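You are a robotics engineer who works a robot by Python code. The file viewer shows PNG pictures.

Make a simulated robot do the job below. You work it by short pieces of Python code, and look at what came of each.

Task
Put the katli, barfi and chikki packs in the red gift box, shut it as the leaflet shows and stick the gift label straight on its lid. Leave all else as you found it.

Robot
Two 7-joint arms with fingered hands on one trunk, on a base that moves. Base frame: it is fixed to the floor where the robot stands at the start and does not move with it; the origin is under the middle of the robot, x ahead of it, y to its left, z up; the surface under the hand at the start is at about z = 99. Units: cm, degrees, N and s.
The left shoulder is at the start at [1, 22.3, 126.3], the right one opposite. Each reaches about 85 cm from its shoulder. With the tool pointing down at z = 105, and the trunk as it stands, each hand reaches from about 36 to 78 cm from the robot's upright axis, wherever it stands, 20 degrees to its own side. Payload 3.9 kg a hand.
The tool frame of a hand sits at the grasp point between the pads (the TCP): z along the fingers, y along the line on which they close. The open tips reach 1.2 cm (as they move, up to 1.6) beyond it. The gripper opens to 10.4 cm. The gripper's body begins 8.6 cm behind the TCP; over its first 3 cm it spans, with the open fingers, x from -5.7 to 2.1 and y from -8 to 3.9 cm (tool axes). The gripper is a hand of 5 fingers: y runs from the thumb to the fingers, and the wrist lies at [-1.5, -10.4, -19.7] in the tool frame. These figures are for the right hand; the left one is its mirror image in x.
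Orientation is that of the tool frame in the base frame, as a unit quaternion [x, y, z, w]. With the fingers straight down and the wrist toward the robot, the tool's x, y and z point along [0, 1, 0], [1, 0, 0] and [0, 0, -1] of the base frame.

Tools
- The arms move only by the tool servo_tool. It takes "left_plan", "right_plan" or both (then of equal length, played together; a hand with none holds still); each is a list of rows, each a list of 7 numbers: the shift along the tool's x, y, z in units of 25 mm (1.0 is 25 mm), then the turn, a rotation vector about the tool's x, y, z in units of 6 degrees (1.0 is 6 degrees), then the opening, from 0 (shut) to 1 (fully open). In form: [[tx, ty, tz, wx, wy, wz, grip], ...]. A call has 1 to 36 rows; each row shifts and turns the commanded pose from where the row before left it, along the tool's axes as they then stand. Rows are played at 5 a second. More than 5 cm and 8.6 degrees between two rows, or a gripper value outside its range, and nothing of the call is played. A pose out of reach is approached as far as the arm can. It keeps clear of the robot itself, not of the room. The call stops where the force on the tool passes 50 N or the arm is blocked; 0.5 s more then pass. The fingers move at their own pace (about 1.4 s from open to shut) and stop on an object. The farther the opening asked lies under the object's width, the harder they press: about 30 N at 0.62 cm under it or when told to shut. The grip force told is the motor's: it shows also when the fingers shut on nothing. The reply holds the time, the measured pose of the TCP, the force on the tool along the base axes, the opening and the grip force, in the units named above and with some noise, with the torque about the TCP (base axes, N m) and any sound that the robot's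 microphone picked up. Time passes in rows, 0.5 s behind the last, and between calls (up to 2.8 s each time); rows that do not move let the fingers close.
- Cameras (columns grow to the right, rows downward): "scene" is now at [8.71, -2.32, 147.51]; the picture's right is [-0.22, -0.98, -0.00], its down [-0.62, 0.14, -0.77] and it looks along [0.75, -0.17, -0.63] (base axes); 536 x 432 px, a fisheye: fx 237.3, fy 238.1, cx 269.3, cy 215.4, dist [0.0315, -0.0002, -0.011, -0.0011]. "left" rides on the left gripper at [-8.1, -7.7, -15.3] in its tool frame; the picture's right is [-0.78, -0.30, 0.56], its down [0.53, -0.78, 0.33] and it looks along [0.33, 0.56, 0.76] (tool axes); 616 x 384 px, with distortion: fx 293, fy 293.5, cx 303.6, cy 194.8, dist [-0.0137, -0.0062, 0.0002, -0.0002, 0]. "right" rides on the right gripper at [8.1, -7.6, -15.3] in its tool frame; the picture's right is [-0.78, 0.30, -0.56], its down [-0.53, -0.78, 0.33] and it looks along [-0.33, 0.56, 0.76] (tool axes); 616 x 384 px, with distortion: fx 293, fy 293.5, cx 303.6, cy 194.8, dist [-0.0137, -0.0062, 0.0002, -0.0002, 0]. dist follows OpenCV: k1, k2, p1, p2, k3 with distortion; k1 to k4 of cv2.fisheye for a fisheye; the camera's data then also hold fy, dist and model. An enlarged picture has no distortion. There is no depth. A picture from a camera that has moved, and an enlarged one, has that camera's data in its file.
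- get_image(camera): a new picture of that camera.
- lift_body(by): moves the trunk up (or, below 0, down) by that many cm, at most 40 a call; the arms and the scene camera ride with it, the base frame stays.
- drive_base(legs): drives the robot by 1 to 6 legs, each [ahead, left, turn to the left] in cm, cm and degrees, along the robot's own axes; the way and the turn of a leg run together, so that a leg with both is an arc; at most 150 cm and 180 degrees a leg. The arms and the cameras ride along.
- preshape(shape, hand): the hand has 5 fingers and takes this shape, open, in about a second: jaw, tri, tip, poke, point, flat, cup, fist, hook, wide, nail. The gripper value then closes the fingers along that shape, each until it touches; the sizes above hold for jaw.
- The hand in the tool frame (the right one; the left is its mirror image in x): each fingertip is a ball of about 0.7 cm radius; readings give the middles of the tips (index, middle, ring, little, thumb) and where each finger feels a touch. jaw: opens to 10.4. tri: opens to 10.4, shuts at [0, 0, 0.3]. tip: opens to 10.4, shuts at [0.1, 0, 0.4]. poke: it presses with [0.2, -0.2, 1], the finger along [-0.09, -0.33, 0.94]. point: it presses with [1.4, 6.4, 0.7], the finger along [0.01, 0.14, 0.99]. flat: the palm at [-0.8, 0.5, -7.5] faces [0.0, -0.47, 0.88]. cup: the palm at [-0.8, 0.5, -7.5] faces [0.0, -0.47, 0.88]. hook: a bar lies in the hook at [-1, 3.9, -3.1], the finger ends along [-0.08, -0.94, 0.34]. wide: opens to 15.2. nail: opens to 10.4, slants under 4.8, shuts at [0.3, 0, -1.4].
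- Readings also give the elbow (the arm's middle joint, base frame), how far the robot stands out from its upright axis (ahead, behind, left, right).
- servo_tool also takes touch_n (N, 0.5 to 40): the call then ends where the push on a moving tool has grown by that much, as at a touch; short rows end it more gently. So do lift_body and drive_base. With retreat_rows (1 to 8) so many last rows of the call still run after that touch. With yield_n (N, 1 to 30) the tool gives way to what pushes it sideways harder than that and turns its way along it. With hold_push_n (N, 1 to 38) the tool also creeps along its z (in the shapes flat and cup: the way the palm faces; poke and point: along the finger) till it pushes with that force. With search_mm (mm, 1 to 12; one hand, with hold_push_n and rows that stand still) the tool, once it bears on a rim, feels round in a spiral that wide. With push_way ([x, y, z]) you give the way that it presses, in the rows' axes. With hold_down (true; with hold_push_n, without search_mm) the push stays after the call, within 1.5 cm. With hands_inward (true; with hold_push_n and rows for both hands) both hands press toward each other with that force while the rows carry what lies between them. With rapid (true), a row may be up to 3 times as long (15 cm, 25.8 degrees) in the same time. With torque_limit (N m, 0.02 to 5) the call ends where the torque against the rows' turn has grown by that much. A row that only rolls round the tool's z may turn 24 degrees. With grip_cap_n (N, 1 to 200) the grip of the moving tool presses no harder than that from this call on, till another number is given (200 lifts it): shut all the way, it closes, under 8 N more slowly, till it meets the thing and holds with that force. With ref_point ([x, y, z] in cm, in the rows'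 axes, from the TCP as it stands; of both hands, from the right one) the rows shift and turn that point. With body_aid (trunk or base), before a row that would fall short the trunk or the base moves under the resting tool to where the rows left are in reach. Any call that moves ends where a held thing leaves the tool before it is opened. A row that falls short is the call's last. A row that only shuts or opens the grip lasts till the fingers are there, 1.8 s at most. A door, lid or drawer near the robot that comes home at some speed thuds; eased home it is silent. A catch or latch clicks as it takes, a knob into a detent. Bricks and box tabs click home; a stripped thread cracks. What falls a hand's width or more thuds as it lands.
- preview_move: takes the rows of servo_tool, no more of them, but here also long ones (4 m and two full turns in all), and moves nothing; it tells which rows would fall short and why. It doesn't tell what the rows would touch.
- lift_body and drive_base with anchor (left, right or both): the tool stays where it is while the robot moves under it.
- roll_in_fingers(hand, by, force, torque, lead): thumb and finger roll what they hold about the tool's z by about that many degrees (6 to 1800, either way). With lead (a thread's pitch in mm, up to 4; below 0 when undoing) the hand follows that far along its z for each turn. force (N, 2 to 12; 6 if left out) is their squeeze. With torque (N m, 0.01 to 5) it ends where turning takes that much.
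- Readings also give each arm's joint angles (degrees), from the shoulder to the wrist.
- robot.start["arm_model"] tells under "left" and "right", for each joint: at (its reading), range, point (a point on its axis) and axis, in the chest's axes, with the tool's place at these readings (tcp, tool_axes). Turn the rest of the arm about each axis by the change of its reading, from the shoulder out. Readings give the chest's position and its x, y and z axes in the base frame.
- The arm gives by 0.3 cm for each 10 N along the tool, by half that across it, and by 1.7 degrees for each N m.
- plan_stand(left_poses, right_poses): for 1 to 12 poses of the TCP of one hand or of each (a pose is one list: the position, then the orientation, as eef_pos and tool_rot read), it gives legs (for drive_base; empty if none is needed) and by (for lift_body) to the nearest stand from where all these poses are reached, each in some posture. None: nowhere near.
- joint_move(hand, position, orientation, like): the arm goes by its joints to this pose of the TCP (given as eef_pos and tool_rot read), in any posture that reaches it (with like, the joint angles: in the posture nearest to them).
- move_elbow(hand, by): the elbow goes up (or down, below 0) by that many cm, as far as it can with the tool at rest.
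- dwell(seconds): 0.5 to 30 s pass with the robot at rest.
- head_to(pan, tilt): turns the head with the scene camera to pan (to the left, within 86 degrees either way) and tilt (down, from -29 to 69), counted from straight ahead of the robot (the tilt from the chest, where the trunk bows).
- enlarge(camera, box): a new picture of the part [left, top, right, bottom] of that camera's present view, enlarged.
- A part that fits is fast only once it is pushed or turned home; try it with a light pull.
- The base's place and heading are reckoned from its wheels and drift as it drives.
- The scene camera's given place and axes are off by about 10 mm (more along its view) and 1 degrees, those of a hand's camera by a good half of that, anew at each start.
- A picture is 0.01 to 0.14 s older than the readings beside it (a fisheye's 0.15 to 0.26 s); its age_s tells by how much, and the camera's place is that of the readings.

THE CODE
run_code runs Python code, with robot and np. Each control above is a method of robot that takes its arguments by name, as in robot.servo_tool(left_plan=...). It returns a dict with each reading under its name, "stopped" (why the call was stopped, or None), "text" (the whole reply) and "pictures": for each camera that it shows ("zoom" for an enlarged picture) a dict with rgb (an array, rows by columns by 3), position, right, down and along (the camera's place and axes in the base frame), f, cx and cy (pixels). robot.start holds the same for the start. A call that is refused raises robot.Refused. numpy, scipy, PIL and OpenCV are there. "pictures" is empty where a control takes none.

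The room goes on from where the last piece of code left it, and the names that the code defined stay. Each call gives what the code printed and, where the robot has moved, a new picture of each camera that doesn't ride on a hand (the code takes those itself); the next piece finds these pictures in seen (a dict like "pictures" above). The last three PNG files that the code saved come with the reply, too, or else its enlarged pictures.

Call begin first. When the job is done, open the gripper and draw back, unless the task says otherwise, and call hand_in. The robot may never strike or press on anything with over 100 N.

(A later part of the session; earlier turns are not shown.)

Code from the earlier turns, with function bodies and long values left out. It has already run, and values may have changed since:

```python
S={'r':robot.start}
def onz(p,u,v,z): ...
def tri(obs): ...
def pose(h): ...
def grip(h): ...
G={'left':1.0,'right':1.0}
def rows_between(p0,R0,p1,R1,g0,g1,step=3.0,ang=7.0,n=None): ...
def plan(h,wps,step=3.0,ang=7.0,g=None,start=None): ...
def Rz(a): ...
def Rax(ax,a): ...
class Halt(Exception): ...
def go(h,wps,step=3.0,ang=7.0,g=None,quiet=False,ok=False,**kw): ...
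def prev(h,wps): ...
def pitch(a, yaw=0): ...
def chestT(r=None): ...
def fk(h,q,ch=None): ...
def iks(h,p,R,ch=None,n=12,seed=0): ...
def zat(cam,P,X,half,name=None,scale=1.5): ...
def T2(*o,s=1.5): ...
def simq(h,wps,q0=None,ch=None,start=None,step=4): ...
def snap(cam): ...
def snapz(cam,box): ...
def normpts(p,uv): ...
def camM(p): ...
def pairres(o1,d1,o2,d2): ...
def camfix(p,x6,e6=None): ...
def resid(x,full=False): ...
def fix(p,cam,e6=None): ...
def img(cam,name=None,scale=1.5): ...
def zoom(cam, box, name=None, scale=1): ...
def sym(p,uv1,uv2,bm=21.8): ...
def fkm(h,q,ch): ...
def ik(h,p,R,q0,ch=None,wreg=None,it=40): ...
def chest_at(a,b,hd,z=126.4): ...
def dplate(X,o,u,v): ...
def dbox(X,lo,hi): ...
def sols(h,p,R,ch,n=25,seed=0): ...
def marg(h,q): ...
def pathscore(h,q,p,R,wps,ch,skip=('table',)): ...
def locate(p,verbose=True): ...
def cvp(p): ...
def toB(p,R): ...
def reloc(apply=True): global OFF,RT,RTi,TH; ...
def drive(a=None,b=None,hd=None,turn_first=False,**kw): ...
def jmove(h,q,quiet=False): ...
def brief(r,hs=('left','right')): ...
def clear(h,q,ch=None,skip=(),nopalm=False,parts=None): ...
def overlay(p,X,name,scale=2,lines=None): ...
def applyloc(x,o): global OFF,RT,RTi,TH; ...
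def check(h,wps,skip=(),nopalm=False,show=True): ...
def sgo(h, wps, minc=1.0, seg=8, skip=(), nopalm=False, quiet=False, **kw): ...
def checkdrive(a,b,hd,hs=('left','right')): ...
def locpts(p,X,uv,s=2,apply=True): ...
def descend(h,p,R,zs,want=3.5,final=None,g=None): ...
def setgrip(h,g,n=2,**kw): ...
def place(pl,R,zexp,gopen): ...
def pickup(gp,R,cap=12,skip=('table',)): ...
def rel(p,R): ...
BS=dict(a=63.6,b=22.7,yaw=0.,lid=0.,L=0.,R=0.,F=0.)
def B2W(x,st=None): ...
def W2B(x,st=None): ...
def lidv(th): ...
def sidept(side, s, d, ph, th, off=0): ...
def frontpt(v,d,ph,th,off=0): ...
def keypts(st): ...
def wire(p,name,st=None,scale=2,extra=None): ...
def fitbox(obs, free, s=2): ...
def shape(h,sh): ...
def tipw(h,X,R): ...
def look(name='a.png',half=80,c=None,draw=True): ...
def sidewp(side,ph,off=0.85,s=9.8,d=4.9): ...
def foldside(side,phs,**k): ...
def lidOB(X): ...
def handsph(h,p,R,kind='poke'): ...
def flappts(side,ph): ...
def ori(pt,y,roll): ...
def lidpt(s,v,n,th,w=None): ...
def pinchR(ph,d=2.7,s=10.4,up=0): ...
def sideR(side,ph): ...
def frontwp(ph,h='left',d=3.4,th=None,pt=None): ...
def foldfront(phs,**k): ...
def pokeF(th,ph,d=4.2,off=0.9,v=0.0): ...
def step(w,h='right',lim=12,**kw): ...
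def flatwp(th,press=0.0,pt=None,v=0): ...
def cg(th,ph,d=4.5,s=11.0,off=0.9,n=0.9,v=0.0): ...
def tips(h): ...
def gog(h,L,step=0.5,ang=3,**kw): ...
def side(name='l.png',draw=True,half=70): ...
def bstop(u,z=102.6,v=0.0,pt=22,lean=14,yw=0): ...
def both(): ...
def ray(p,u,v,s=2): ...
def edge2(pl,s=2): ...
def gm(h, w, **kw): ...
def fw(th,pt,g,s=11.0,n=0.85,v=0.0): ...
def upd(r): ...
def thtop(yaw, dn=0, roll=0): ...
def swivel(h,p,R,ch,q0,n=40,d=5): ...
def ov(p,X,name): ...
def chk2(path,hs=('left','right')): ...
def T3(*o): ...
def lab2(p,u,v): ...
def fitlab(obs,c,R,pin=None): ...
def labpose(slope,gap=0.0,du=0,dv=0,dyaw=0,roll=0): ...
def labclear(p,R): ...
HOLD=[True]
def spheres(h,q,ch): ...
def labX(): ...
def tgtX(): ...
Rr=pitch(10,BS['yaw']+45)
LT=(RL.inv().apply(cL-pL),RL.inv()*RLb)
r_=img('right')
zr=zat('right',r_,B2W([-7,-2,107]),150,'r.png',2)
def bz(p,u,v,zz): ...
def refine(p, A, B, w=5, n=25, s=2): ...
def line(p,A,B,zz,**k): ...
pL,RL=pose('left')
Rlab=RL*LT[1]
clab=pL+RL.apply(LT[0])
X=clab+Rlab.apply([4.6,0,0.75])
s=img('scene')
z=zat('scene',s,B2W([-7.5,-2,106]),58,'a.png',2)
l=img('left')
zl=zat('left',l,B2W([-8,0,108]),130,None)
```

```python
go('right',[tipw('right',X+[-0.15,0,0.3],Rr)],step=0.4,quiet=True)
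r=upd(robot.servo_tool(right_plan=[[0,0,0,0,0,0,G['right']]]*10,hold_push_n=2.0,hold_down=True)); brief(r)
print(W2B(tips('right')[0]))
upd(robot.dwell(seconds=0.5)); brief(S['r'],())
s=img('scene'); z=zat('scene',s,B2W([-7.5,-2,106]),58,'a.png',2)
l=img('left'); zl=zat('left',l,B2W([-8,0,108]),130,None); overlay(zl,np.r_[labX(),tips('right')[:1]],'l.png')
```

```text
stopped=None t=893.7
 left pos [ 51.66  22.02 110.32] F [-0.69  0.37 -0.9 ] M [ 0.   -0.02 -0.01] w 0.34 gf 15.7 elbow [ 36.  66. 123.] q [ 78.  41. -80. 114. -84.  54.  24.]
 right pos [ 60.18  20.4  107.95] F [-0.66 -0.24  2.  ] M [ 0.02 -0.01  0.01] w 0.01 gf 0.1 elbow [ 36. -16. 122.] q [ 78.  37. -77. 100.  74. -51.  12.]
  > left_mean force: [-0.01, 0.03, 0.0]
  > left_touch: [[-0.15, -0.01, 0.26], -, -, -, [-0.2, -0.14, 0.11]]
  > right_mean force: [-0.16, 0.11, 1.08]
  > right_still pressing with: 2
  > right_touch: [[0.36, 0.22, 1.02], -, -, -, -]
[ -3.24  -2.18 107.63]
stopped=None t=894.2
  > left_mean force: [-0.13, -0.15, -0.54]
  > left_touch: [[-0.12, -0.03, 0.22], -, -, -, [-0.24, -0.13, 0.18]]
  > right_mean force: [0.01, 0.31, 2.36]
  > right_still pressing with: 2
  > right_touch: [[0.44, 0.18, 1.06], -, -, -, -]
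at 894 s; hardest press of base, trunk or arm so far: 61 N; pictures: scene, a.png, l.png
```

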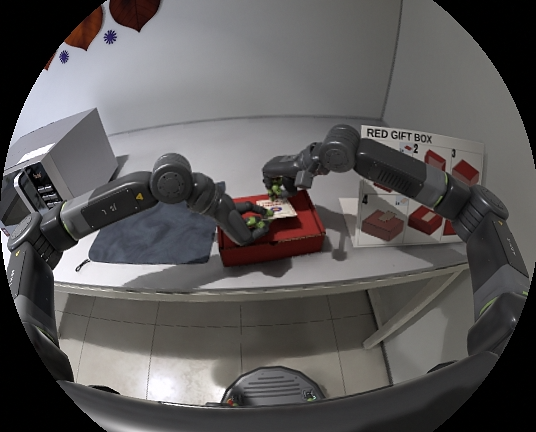

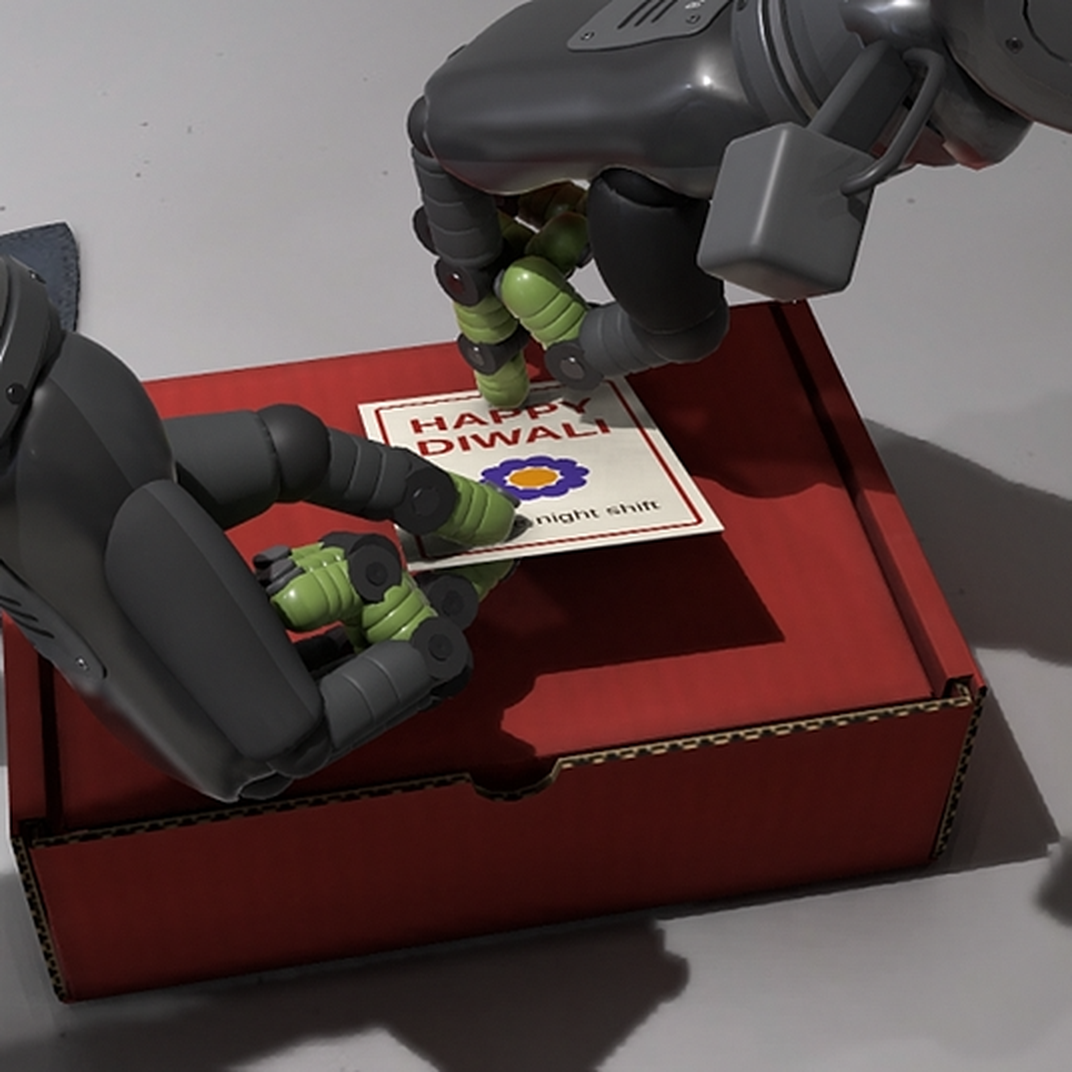

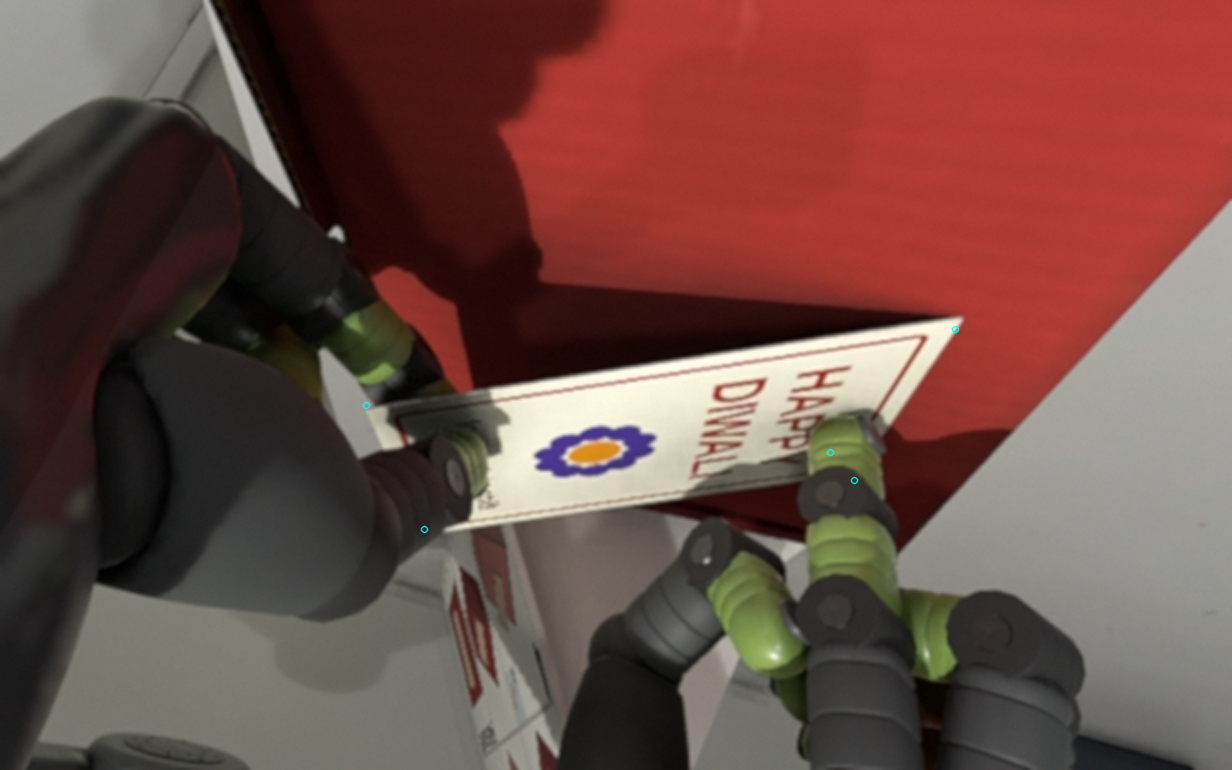

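```python
print('left far',line(zl,(963,318),(890,424),106.8),'back',line(zl,(1225,205),(1010,432),106.7))
print('scene far',line(z,(359,404),(470,390),106.8),'back',line(z,(190,376),(450,342),106.7))
pL,RL=pose('left')
rows=rows_between(pL,RL,pL+[0,0,0.3],RL,0.0,0.13,n=6)+[[0,0,0,0,0,0,0.13]]*2
r=upd(robot.servo_tool(left_plan=rows)); G['left']=0.13; brief(r); print(r['left_fingertips'])
upd(robot.dwell(seconds=0.7)); brief(S['r'],())
s=img('scene'); z=zat('scene',s,B2W([-7.5,-2,106]),58,'a.png',2)
l=img('left'); zl=zat('left',l,B2W([-8,0,108]),130,'l.png',2)
```

```text
left far ([-2.02, 0.47], np.float64(-1.09), 0.001) back ([0.19, 2.8], np.float64(-0.3), 0.002)
scene far ([-2.25, 0.16], np.float64(-0.92), 0.008) back ([0.07, 2.54], np.float64(-0.19), 0.008)
stopped=None t=896.6
 left pos [ 51.82  22.02 110.66] F [-0.04 -0.31  0.  ] M [-0.01 -0.01  0.01] w 1.41 gf 0.1 elbow [ 36.  67. 123.] q [ 79.  41. -80. 113. -83.  54.  24.]
 right pos [ 60.21  20.41 107.98] F [0.05 0.73 1.1 ] M [-0.01  0.03 -0.03] w 0.01 gf 0.0 elbow [ 36. -16. 122.] q [ 78.  37. -77. 100.  74. -51.  12.]
  > left_mean force: [-0.31, -0.12, -0.25]
  > right_mean force: [0.75, 0.21, 1.73]
  > right_still pressing with: 2
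  > right_touch: [[0.45, 0.1, 1.02], -, -, -, -]
[[-0.14, 0.87, 0.18], [0.78, -0.33, -5.77], [2.47, -0.4, -6.56], [3.69, -0.52, -7.03], [0.0, -1.05, 0.21]]
stopped=None t=897.3
  > left_mean force: [-0.17, -0.07, -0.11]
  > right_mean force: [0.97, 0.3, 1.75]
  > right_still pressing with: 2
  > right_touch: [[0.42, -0.35, 0.8], -, -, -, -]
at 897 s; hardest press of base, trunk or arm so far: 61 N; pictures: scene, a.png, l.png
```

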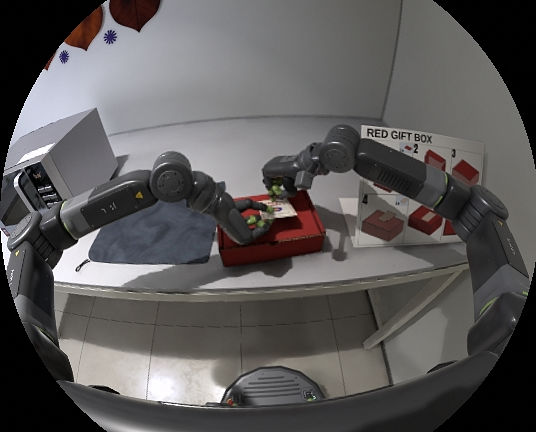

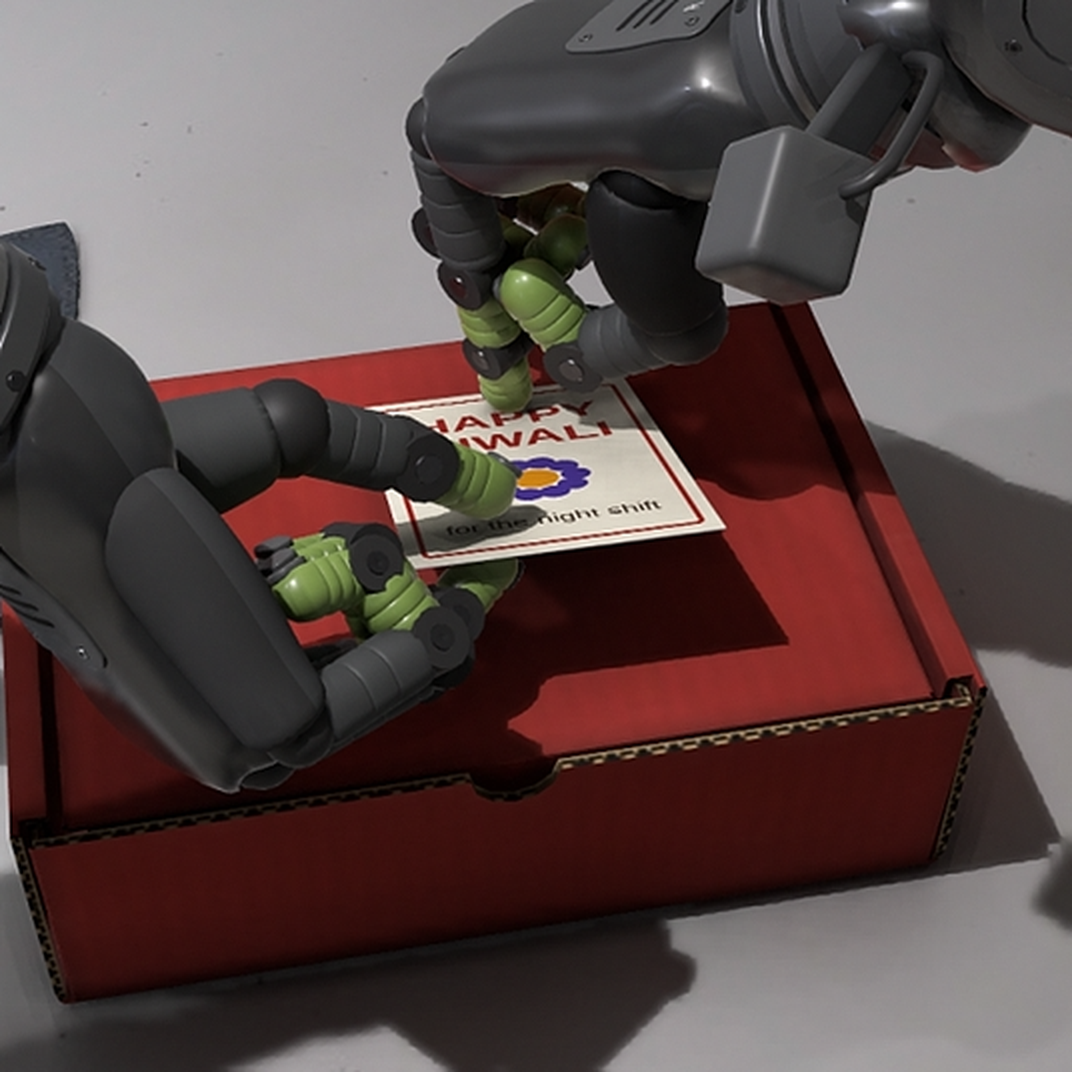

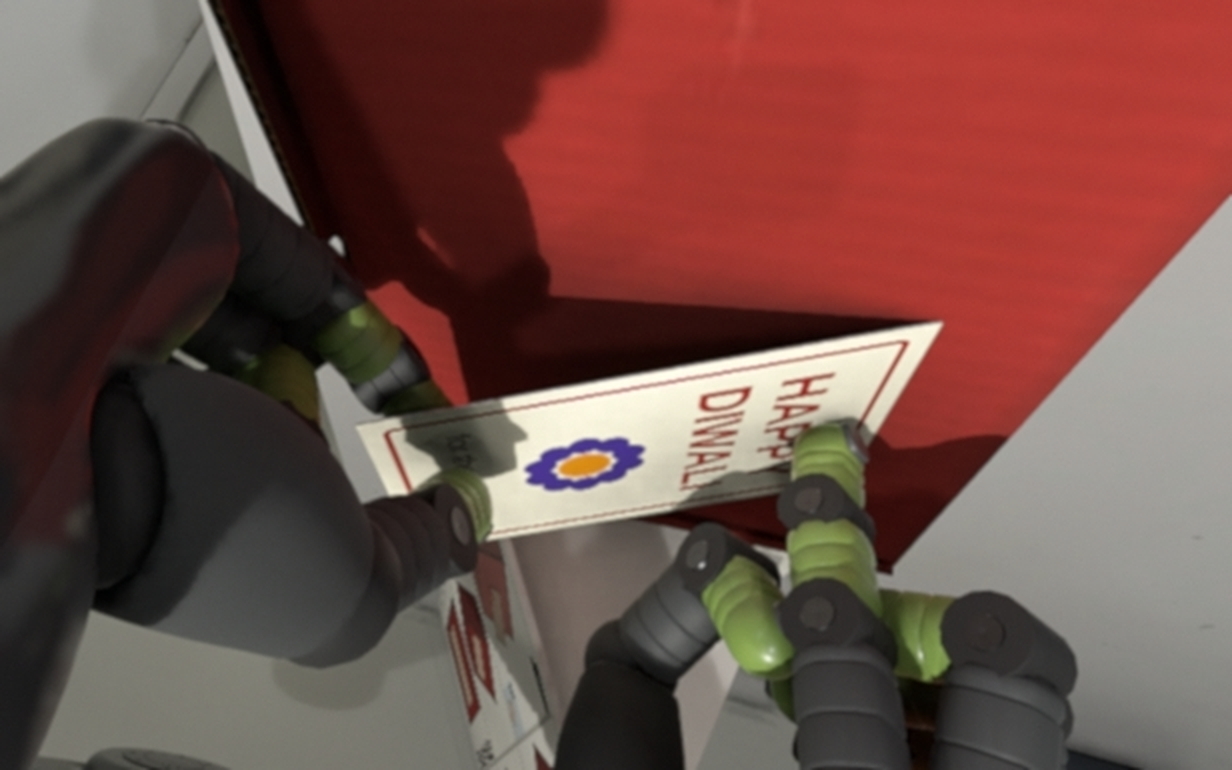

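```python
pL,RL=pose('left'); eu=Rz(BS['yaw']).apply([-1,0,0])
r=go('left',[(pL+eu*0.7+[0,0,-0.1],RL)],step=0.15,ok=True)
upd(robot.dwell(seconds=0.7)); brief(S['r'],())
s=img('scene'); z=zat('scene',s,B2W([-7.5,-2,106]),58,'a.png',2)
l=img('left'); zl=zat('left',l,B2W([-8,0,108]),130,'l.png',2)
```

```text
stopped=None t=898.8
 left pos [ 51.07  21.97 110.68] F [ 0.29  0.06 -0.3 ] M [-0.05 -0.01  0.01] w 1.41 gf 0.0 elbow [ 36.  67. 123.] q [ 78.  41. -80. 115. -84.  54.  25.]
  > right_still pressing with: 2
  > right_touch: [[0.37, 0.26, 1.08], -, -, -, -]
stopped=None t=899.5
  > left_mean force: [-0.07, 0.05, -0.08]
  > right_mean force: [0.66, 0.46, 1.58]
  > right_still pressing with: 2
  > right_touch: [[0.42, -0.44, 0.81], -, -, -, -]
at 900 s; hardest press of base, trunk or arm so far: 61 N; pictures: scene, a.png, l.png
```

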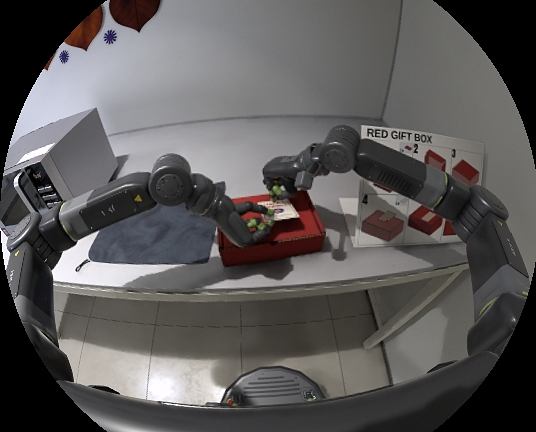

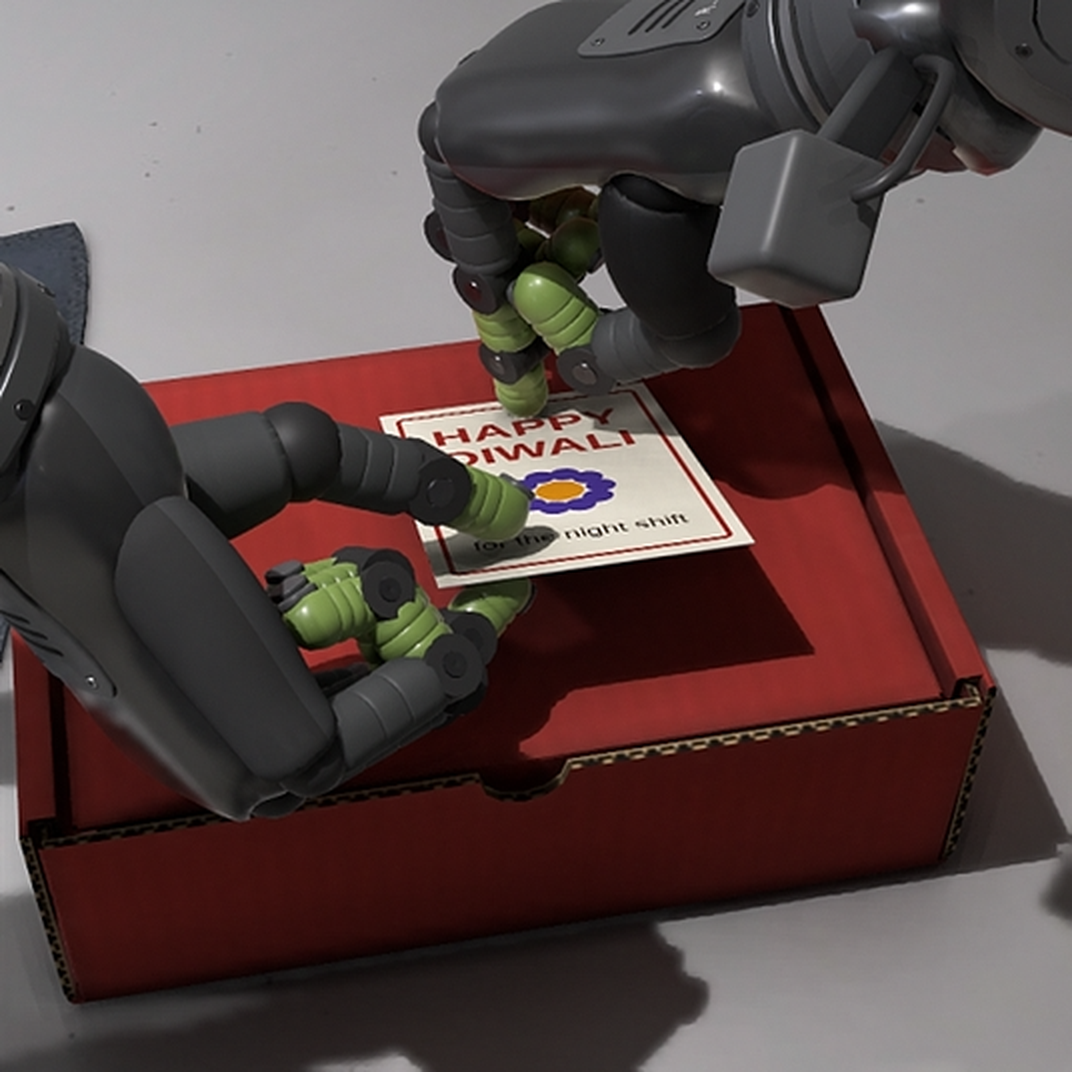

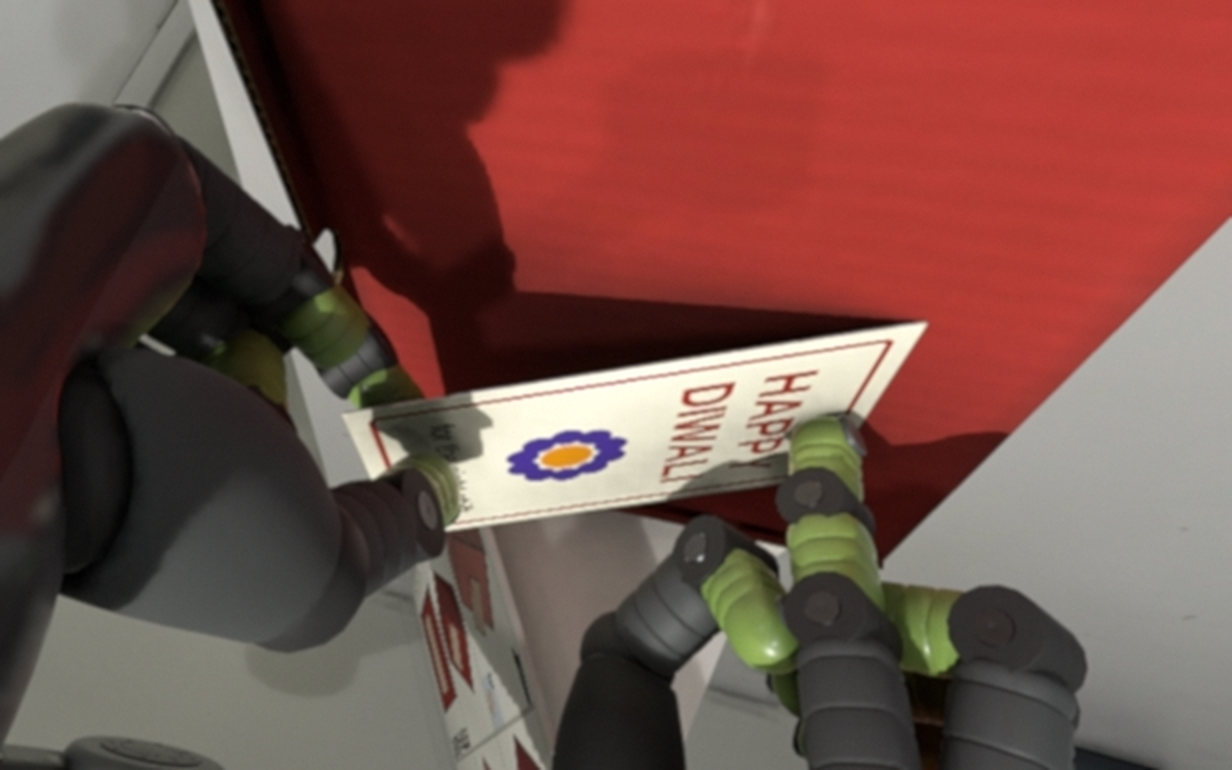

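```python
print(bz(z,380,416,106.8),bz(z,646,382,106.8))
pL,RL=pose('left')
r=go('left',[(pL+eu*3.0+[0,0,-0.1],RL)],step=1.0,ok=True)
upd(robot.dwell(seconds=1.0)); brief(S['r'],())
s=img('scene'); z=zat('scene',s,B2W([-7.5,-2,106]),58,'a.png',2)
l=img('left'); zl=zat('left',l,B2W([-8,0,108]),130,'l.png',2)
```

```text
[-2.76  1.49] [-2.85 -6.14]
stopped=None t=900.8
 left pos [ 48.07  21.51 110.58] F [ 0.4  -0.43 -0.5 ] M [-0.01 -0.    0.01] w 1.23 gf 0.1 elbow [ 36.  67. 123.] q [ 78.  42. -81. 121. -88.  52.  32.]
  > right_still pressing with: 2
stopped=None t=901.8
  > left_mean force: [0.01, -0.09, 0.07]
  > right_mean force: [-0.47, 0.07, 1.68]
  > right_still pressing with: 2
  > right_touch: [[0.51, 0.5, 1.11], -, -, -, -]
at 902 s; hardest press of base, trunk or arm so far: 61 N; pictures: scene, a.png, l.png
```

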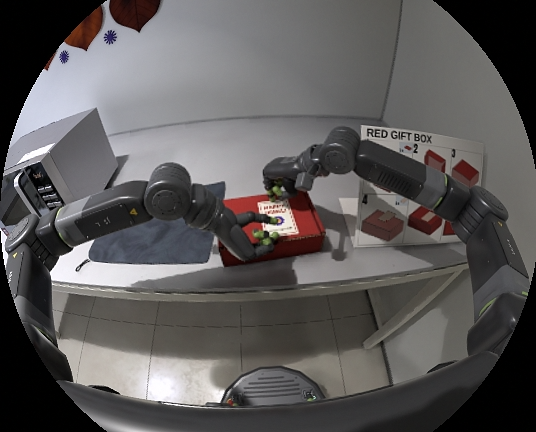

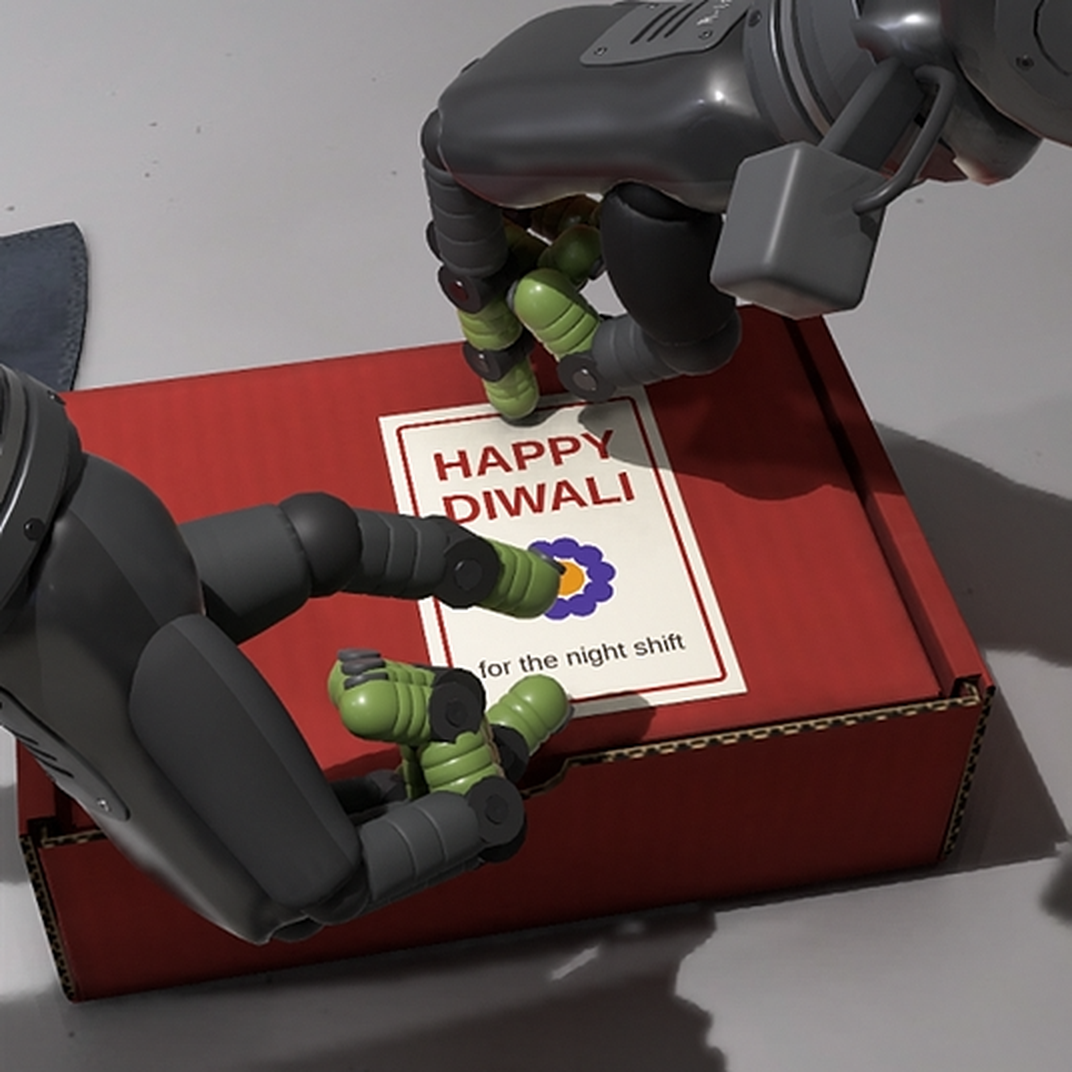

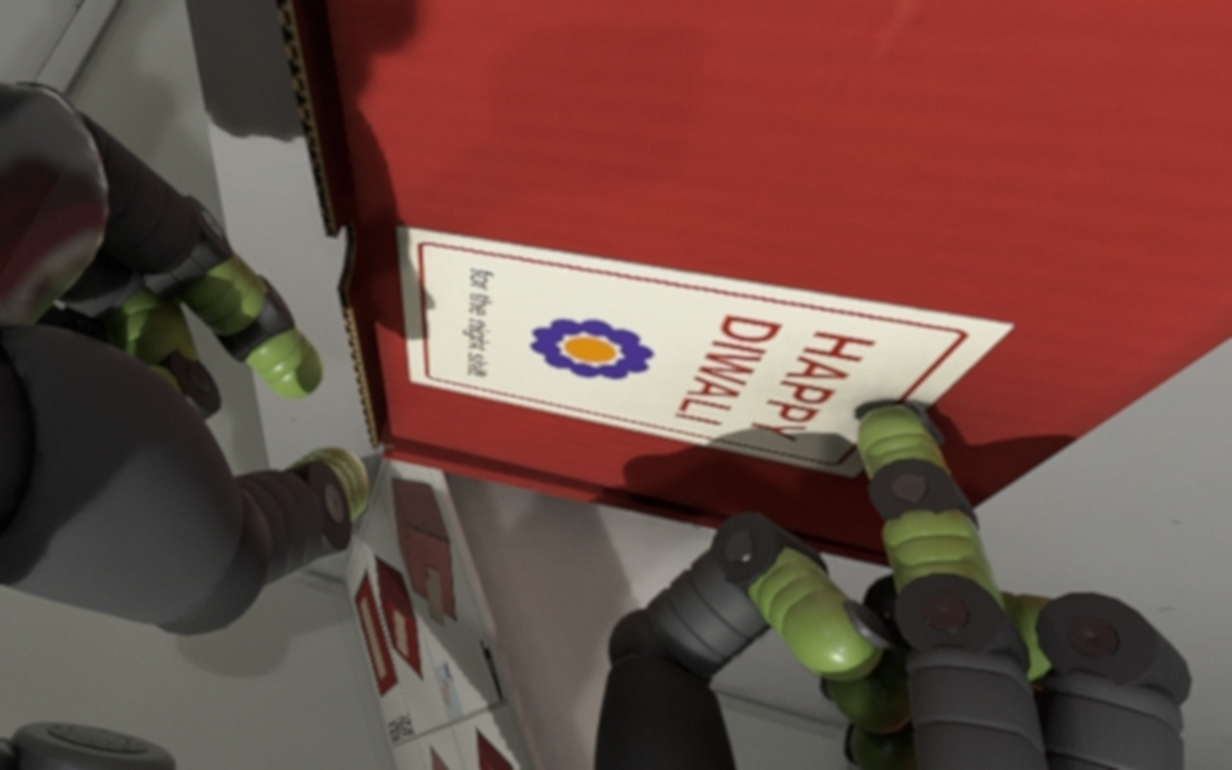

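```python
HOLD[0]=False
pL,RL=pose('left')
sgo('left',[(pL+eu*1.5+[0,2,4],RL),(pL+[0,16,9],RL)],skip=('lid','boxwalls'),quiet=True)
upd(robot.dwell(seconds=0.7)); brief(S['r'],())
s=img('scene'); z=zat('scene',s,B2W([-7.5,-2,106]),58,'a.png',2)
r_=img('right'); zr=zat('right',r_,B2W([-7,-2,107]),170,'r.png',2)
```

```text
stopped=None t=906.8
  > left_mean force: [0.16, 0.16, -0.15]
  > right_mean force: [-0.04, -0.49, 1.92]
  > right_still pressing with: 2
  > right_touch: [[0.6, 0.31, 1.05], -, -, -, -]
at 907 s; hardest press of base, trunk or arm so far: 61 N; pictures: scene, a.png, r.png
```

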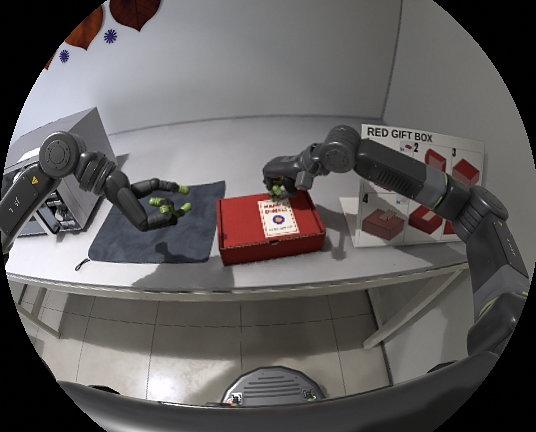

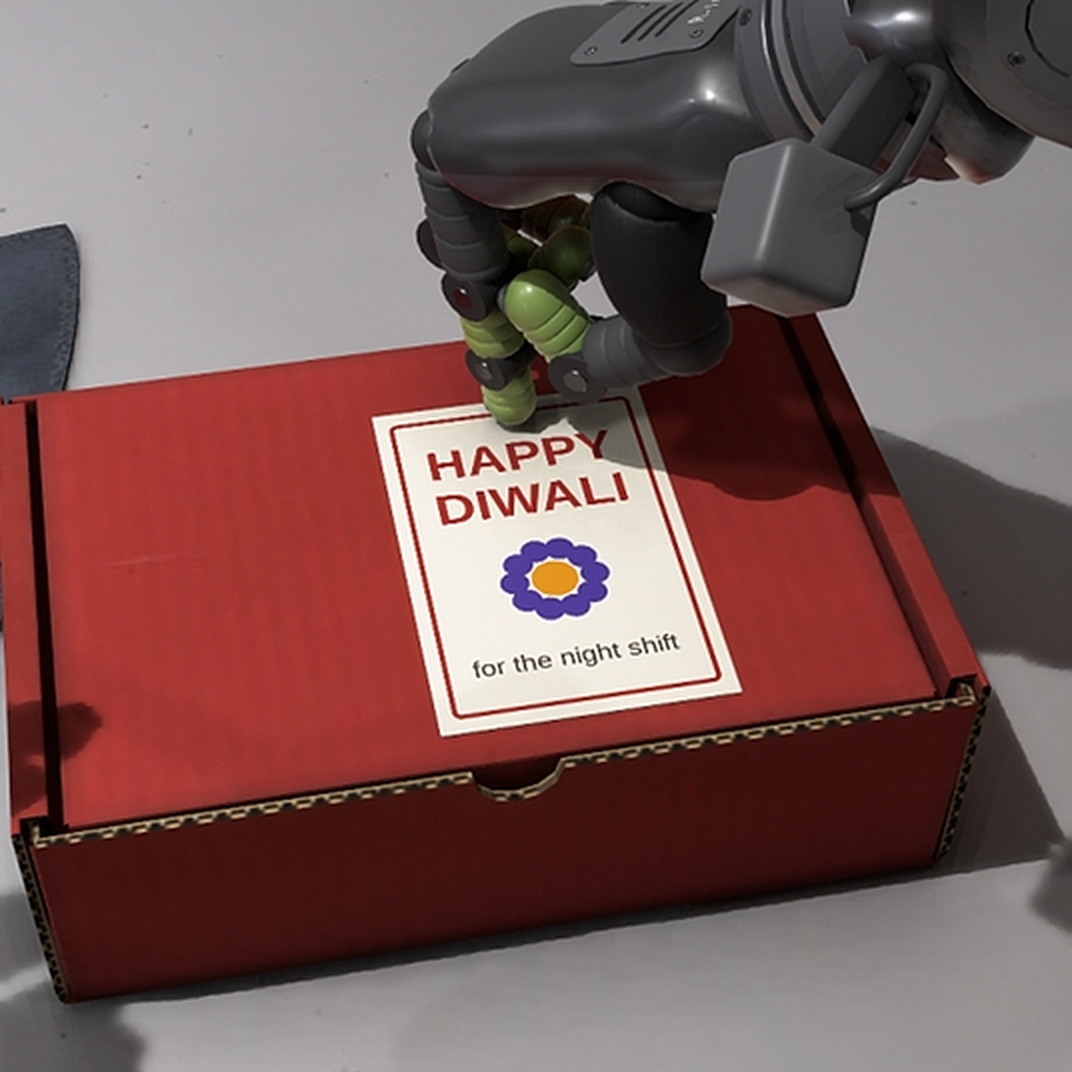

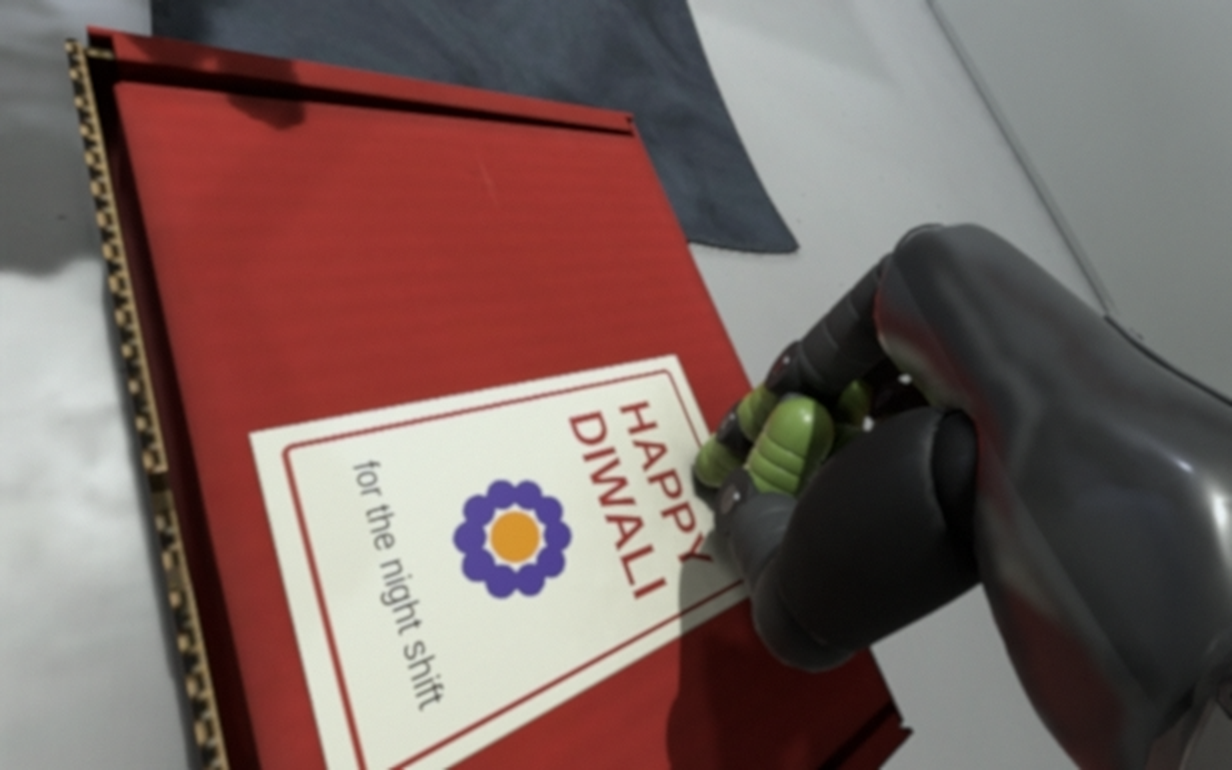

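```python
for nm,uv in dict(BL=(371,417),FL=(441,737),FR=(742,691),lidFL=(66,826),lidFR=(935,694),lidBL=(36,399)).items(): print(nm,bz(z,*uv,106.75).round(2))
print('label left',line(z,(371,417),(441,737),106.8),'front',line(z,(441,737),(742,691),106.8),'right',line(z,(680,490),(742,691),106.8),'lid back',line(z,(90,391),(450,343),106.7))
for nm,uv in dict(BL=(677,354),FL=(249,434),lidFL=(116,82),lidBL=(633,134)).items(): print(nm,bz(zr,*uv,106.75).round(2))
print('label left',line(zr,(677,354),(249,434),106.8),'front',line(zr,(249,434),(328,765),106.8),'lid back',line(zr,(690,245),(750,385),106.7))
print(T3((z,66,826),(zr,116,82)),T3((z,441,737),(zr,249,434)),T3((z,371,417),(zr,677,354)),T3((z,36,399),(zr,633,134)))
```

```text
BL [-2.76  1.53]
FL [-14.43   1.63]
FR [-14.45  -5.87]
lidFL [-15.35  10.67]
lidFR [-15.46 -10.48]
lidBL [-0.14 10.7 ]
label left ([-8.97, 1.59], np.float64(-0.59), 0.005) front ([-14.47, -2.09], np.float64(-0.32), 0.005) right ([-11.06, -5.92], np.float64(-1.22), 0.009) lid back ([0.08, 4.02], np.float64(-0.27), 0.01)
BL [-2.67  1.6 ]
FL [-14.18   1.52]
lidFL [-15.01  10.33]
lidBL [-0.2  10.87]
label left ([-9.48, 1.56], np.float64(0.35), 0.003) front ([-14.21, -1.82], np.float64(-0.39), 0.001) lid back ([0.0, 2.82], np.float64(-0.26), 0.004)
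(array([ 47.01,  32.17, 106.3 ]), [0.02, 0.02]) (array([ 48.86,  23.2 , 106.42]), [0.03, 0.03]) (array([ 60.12,  24.4 , 106.85]), [0.04, 0.04]) (array([ 61.5 ,  33.74, 106.96]), [0.01, 0.01])
at 907 s; hardest press of base, trunk or arm so far: 61 N; pictures: none, as the robot has not moved
```

```python
p,R=pose('right')
rows=rows_between(p,R,p-eu*0.9,R,G['right'],G['right'],n=7)
r=upd(robot.servo_tool(right_plan=rows,hold_push_n=2.0)); brief(r,('right',))
upd(robot.dwell(seconds=0.7)); brief(S['r'],())
s=img('scene'); z=zat('scene',s,B2W([-7.5,-2,106]),58,None); wire(z,'a.png',extra=tgtX())
```

```text
stopped=None t=908.7
 right pos [ 61.15  20.42 107.53] F [ 0.25  0.26 -0.1 ] M [-0.    0.02 -0.02] w 0.01 gf 0.0 elbow [ 37. -16. 122.] q [ 78.  36. -77.  98.  74. -51.  10.]
stopped=None t=909.4
  > left_mean force: [0.13, 0.16, -0.06]
  > right_mean force: [-0.18, -0.05, 0.01]
  > right_touch: [[0.56, 0.21, 1.09], -, -, -, -]
at 909 s; hardest press of base, trunk or arm so far: 61 N; pictures: scene, a.png
```

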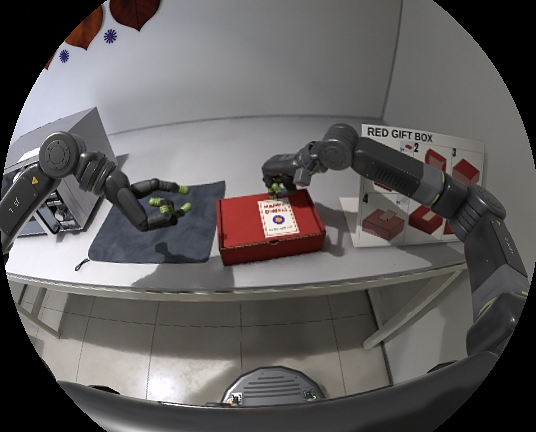

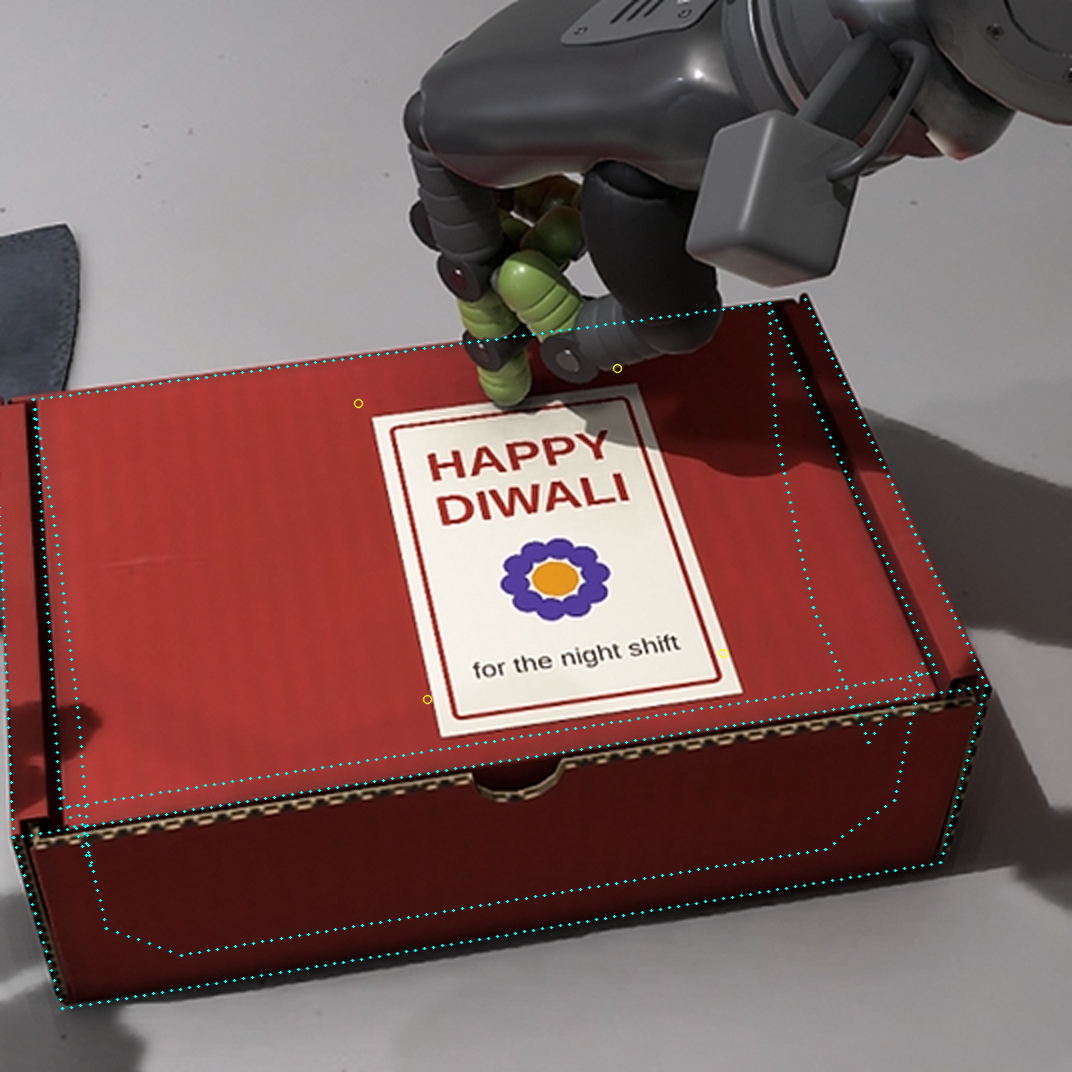

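```python
Rr2=pitch(20,BS['yaw']+30)
X=B2W([-5.2,-2.2,106.75+0.75])
go('right',[tipw('right',B2W([-2.5,-2.2,108.6]),Rr),tipw('right',X+[0,0,1.0],Rr2),tipw('right',X+[0,0,0.15],Rr2)],step=0.7,ang=4,quiet=True)
r=upd(robot.servo_tool(right_plan=[[0,0,0,0,0,0,G['right']]]*10,hold_push_n=2.0,hold_down=True)); brief(r,('right',))
p,R=pose('right')
rows=[[0,0,0,0,0,0,G['right']]]*6+rows_between(p,R,p-eu*0.9,R,G['right'],G['right'],n=10)+[[0,0,0,0,0,0,G['right']]]*3
r=upd(robot.servo_tool(right_plan=rows,hold_push_n=2.0)); brief(r,('right',))
upd(robot.dwell(seconds=0.7)); brief(S['r'],())
s=img('scene'); z=zat('scene',s,B2W([-7.5,-2,106]),58,None); wire(z,'a.png',extra=tgtX())
```

```text
stopped=None t=914.0
 right pos [ 57.83  19.88 107.39] F [-0.1   0.49  2.4 ] M [ 0.02 -0.05  0.02] w 0.01 gf 0.1 elbow [ 33. -19. 119.] q [ 70.  42. -75. 117.  40. -52.  45.]
  > left_mean force: [0.06, 0.15, 0.05]
  > right_mean force: [0.12, 0.03, 0.95]
  > right_still pressing with: 2
  > right_touch: [[0.39, 0.32, 1.08], -, -, -, -]
stopped=None t=918.4
 right pos [ 58.61  20.09 107.44] F [ 0.65 -0.17  1.8 ] M [ 0.04 -0.03  0.02] w 0.01 gf 0.0 elbow [ 34. -19. 119.] q [ 70.  42. -75. 115.  41. -52.  44.]
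  > left_mean force: [-0.29, 0.05, -0.05]
  > right_mean force: [-0.4, -0.06, 2.21]
  > right_touch: [[0.4, 0.17, 0.98], -, -, -, -]
stopped=None t=919.1
  > left_mean force: [0.2, -0.3, -0.14]
  > right_mean force: [0.23, 0.31, 1.88]
  > right_touch: [[0.33, 0.43, 1.09], -, -, -, -]
at 919 s; hardest press of base, trunk or arm so far: 61 N; pictures: scene, a.png
```

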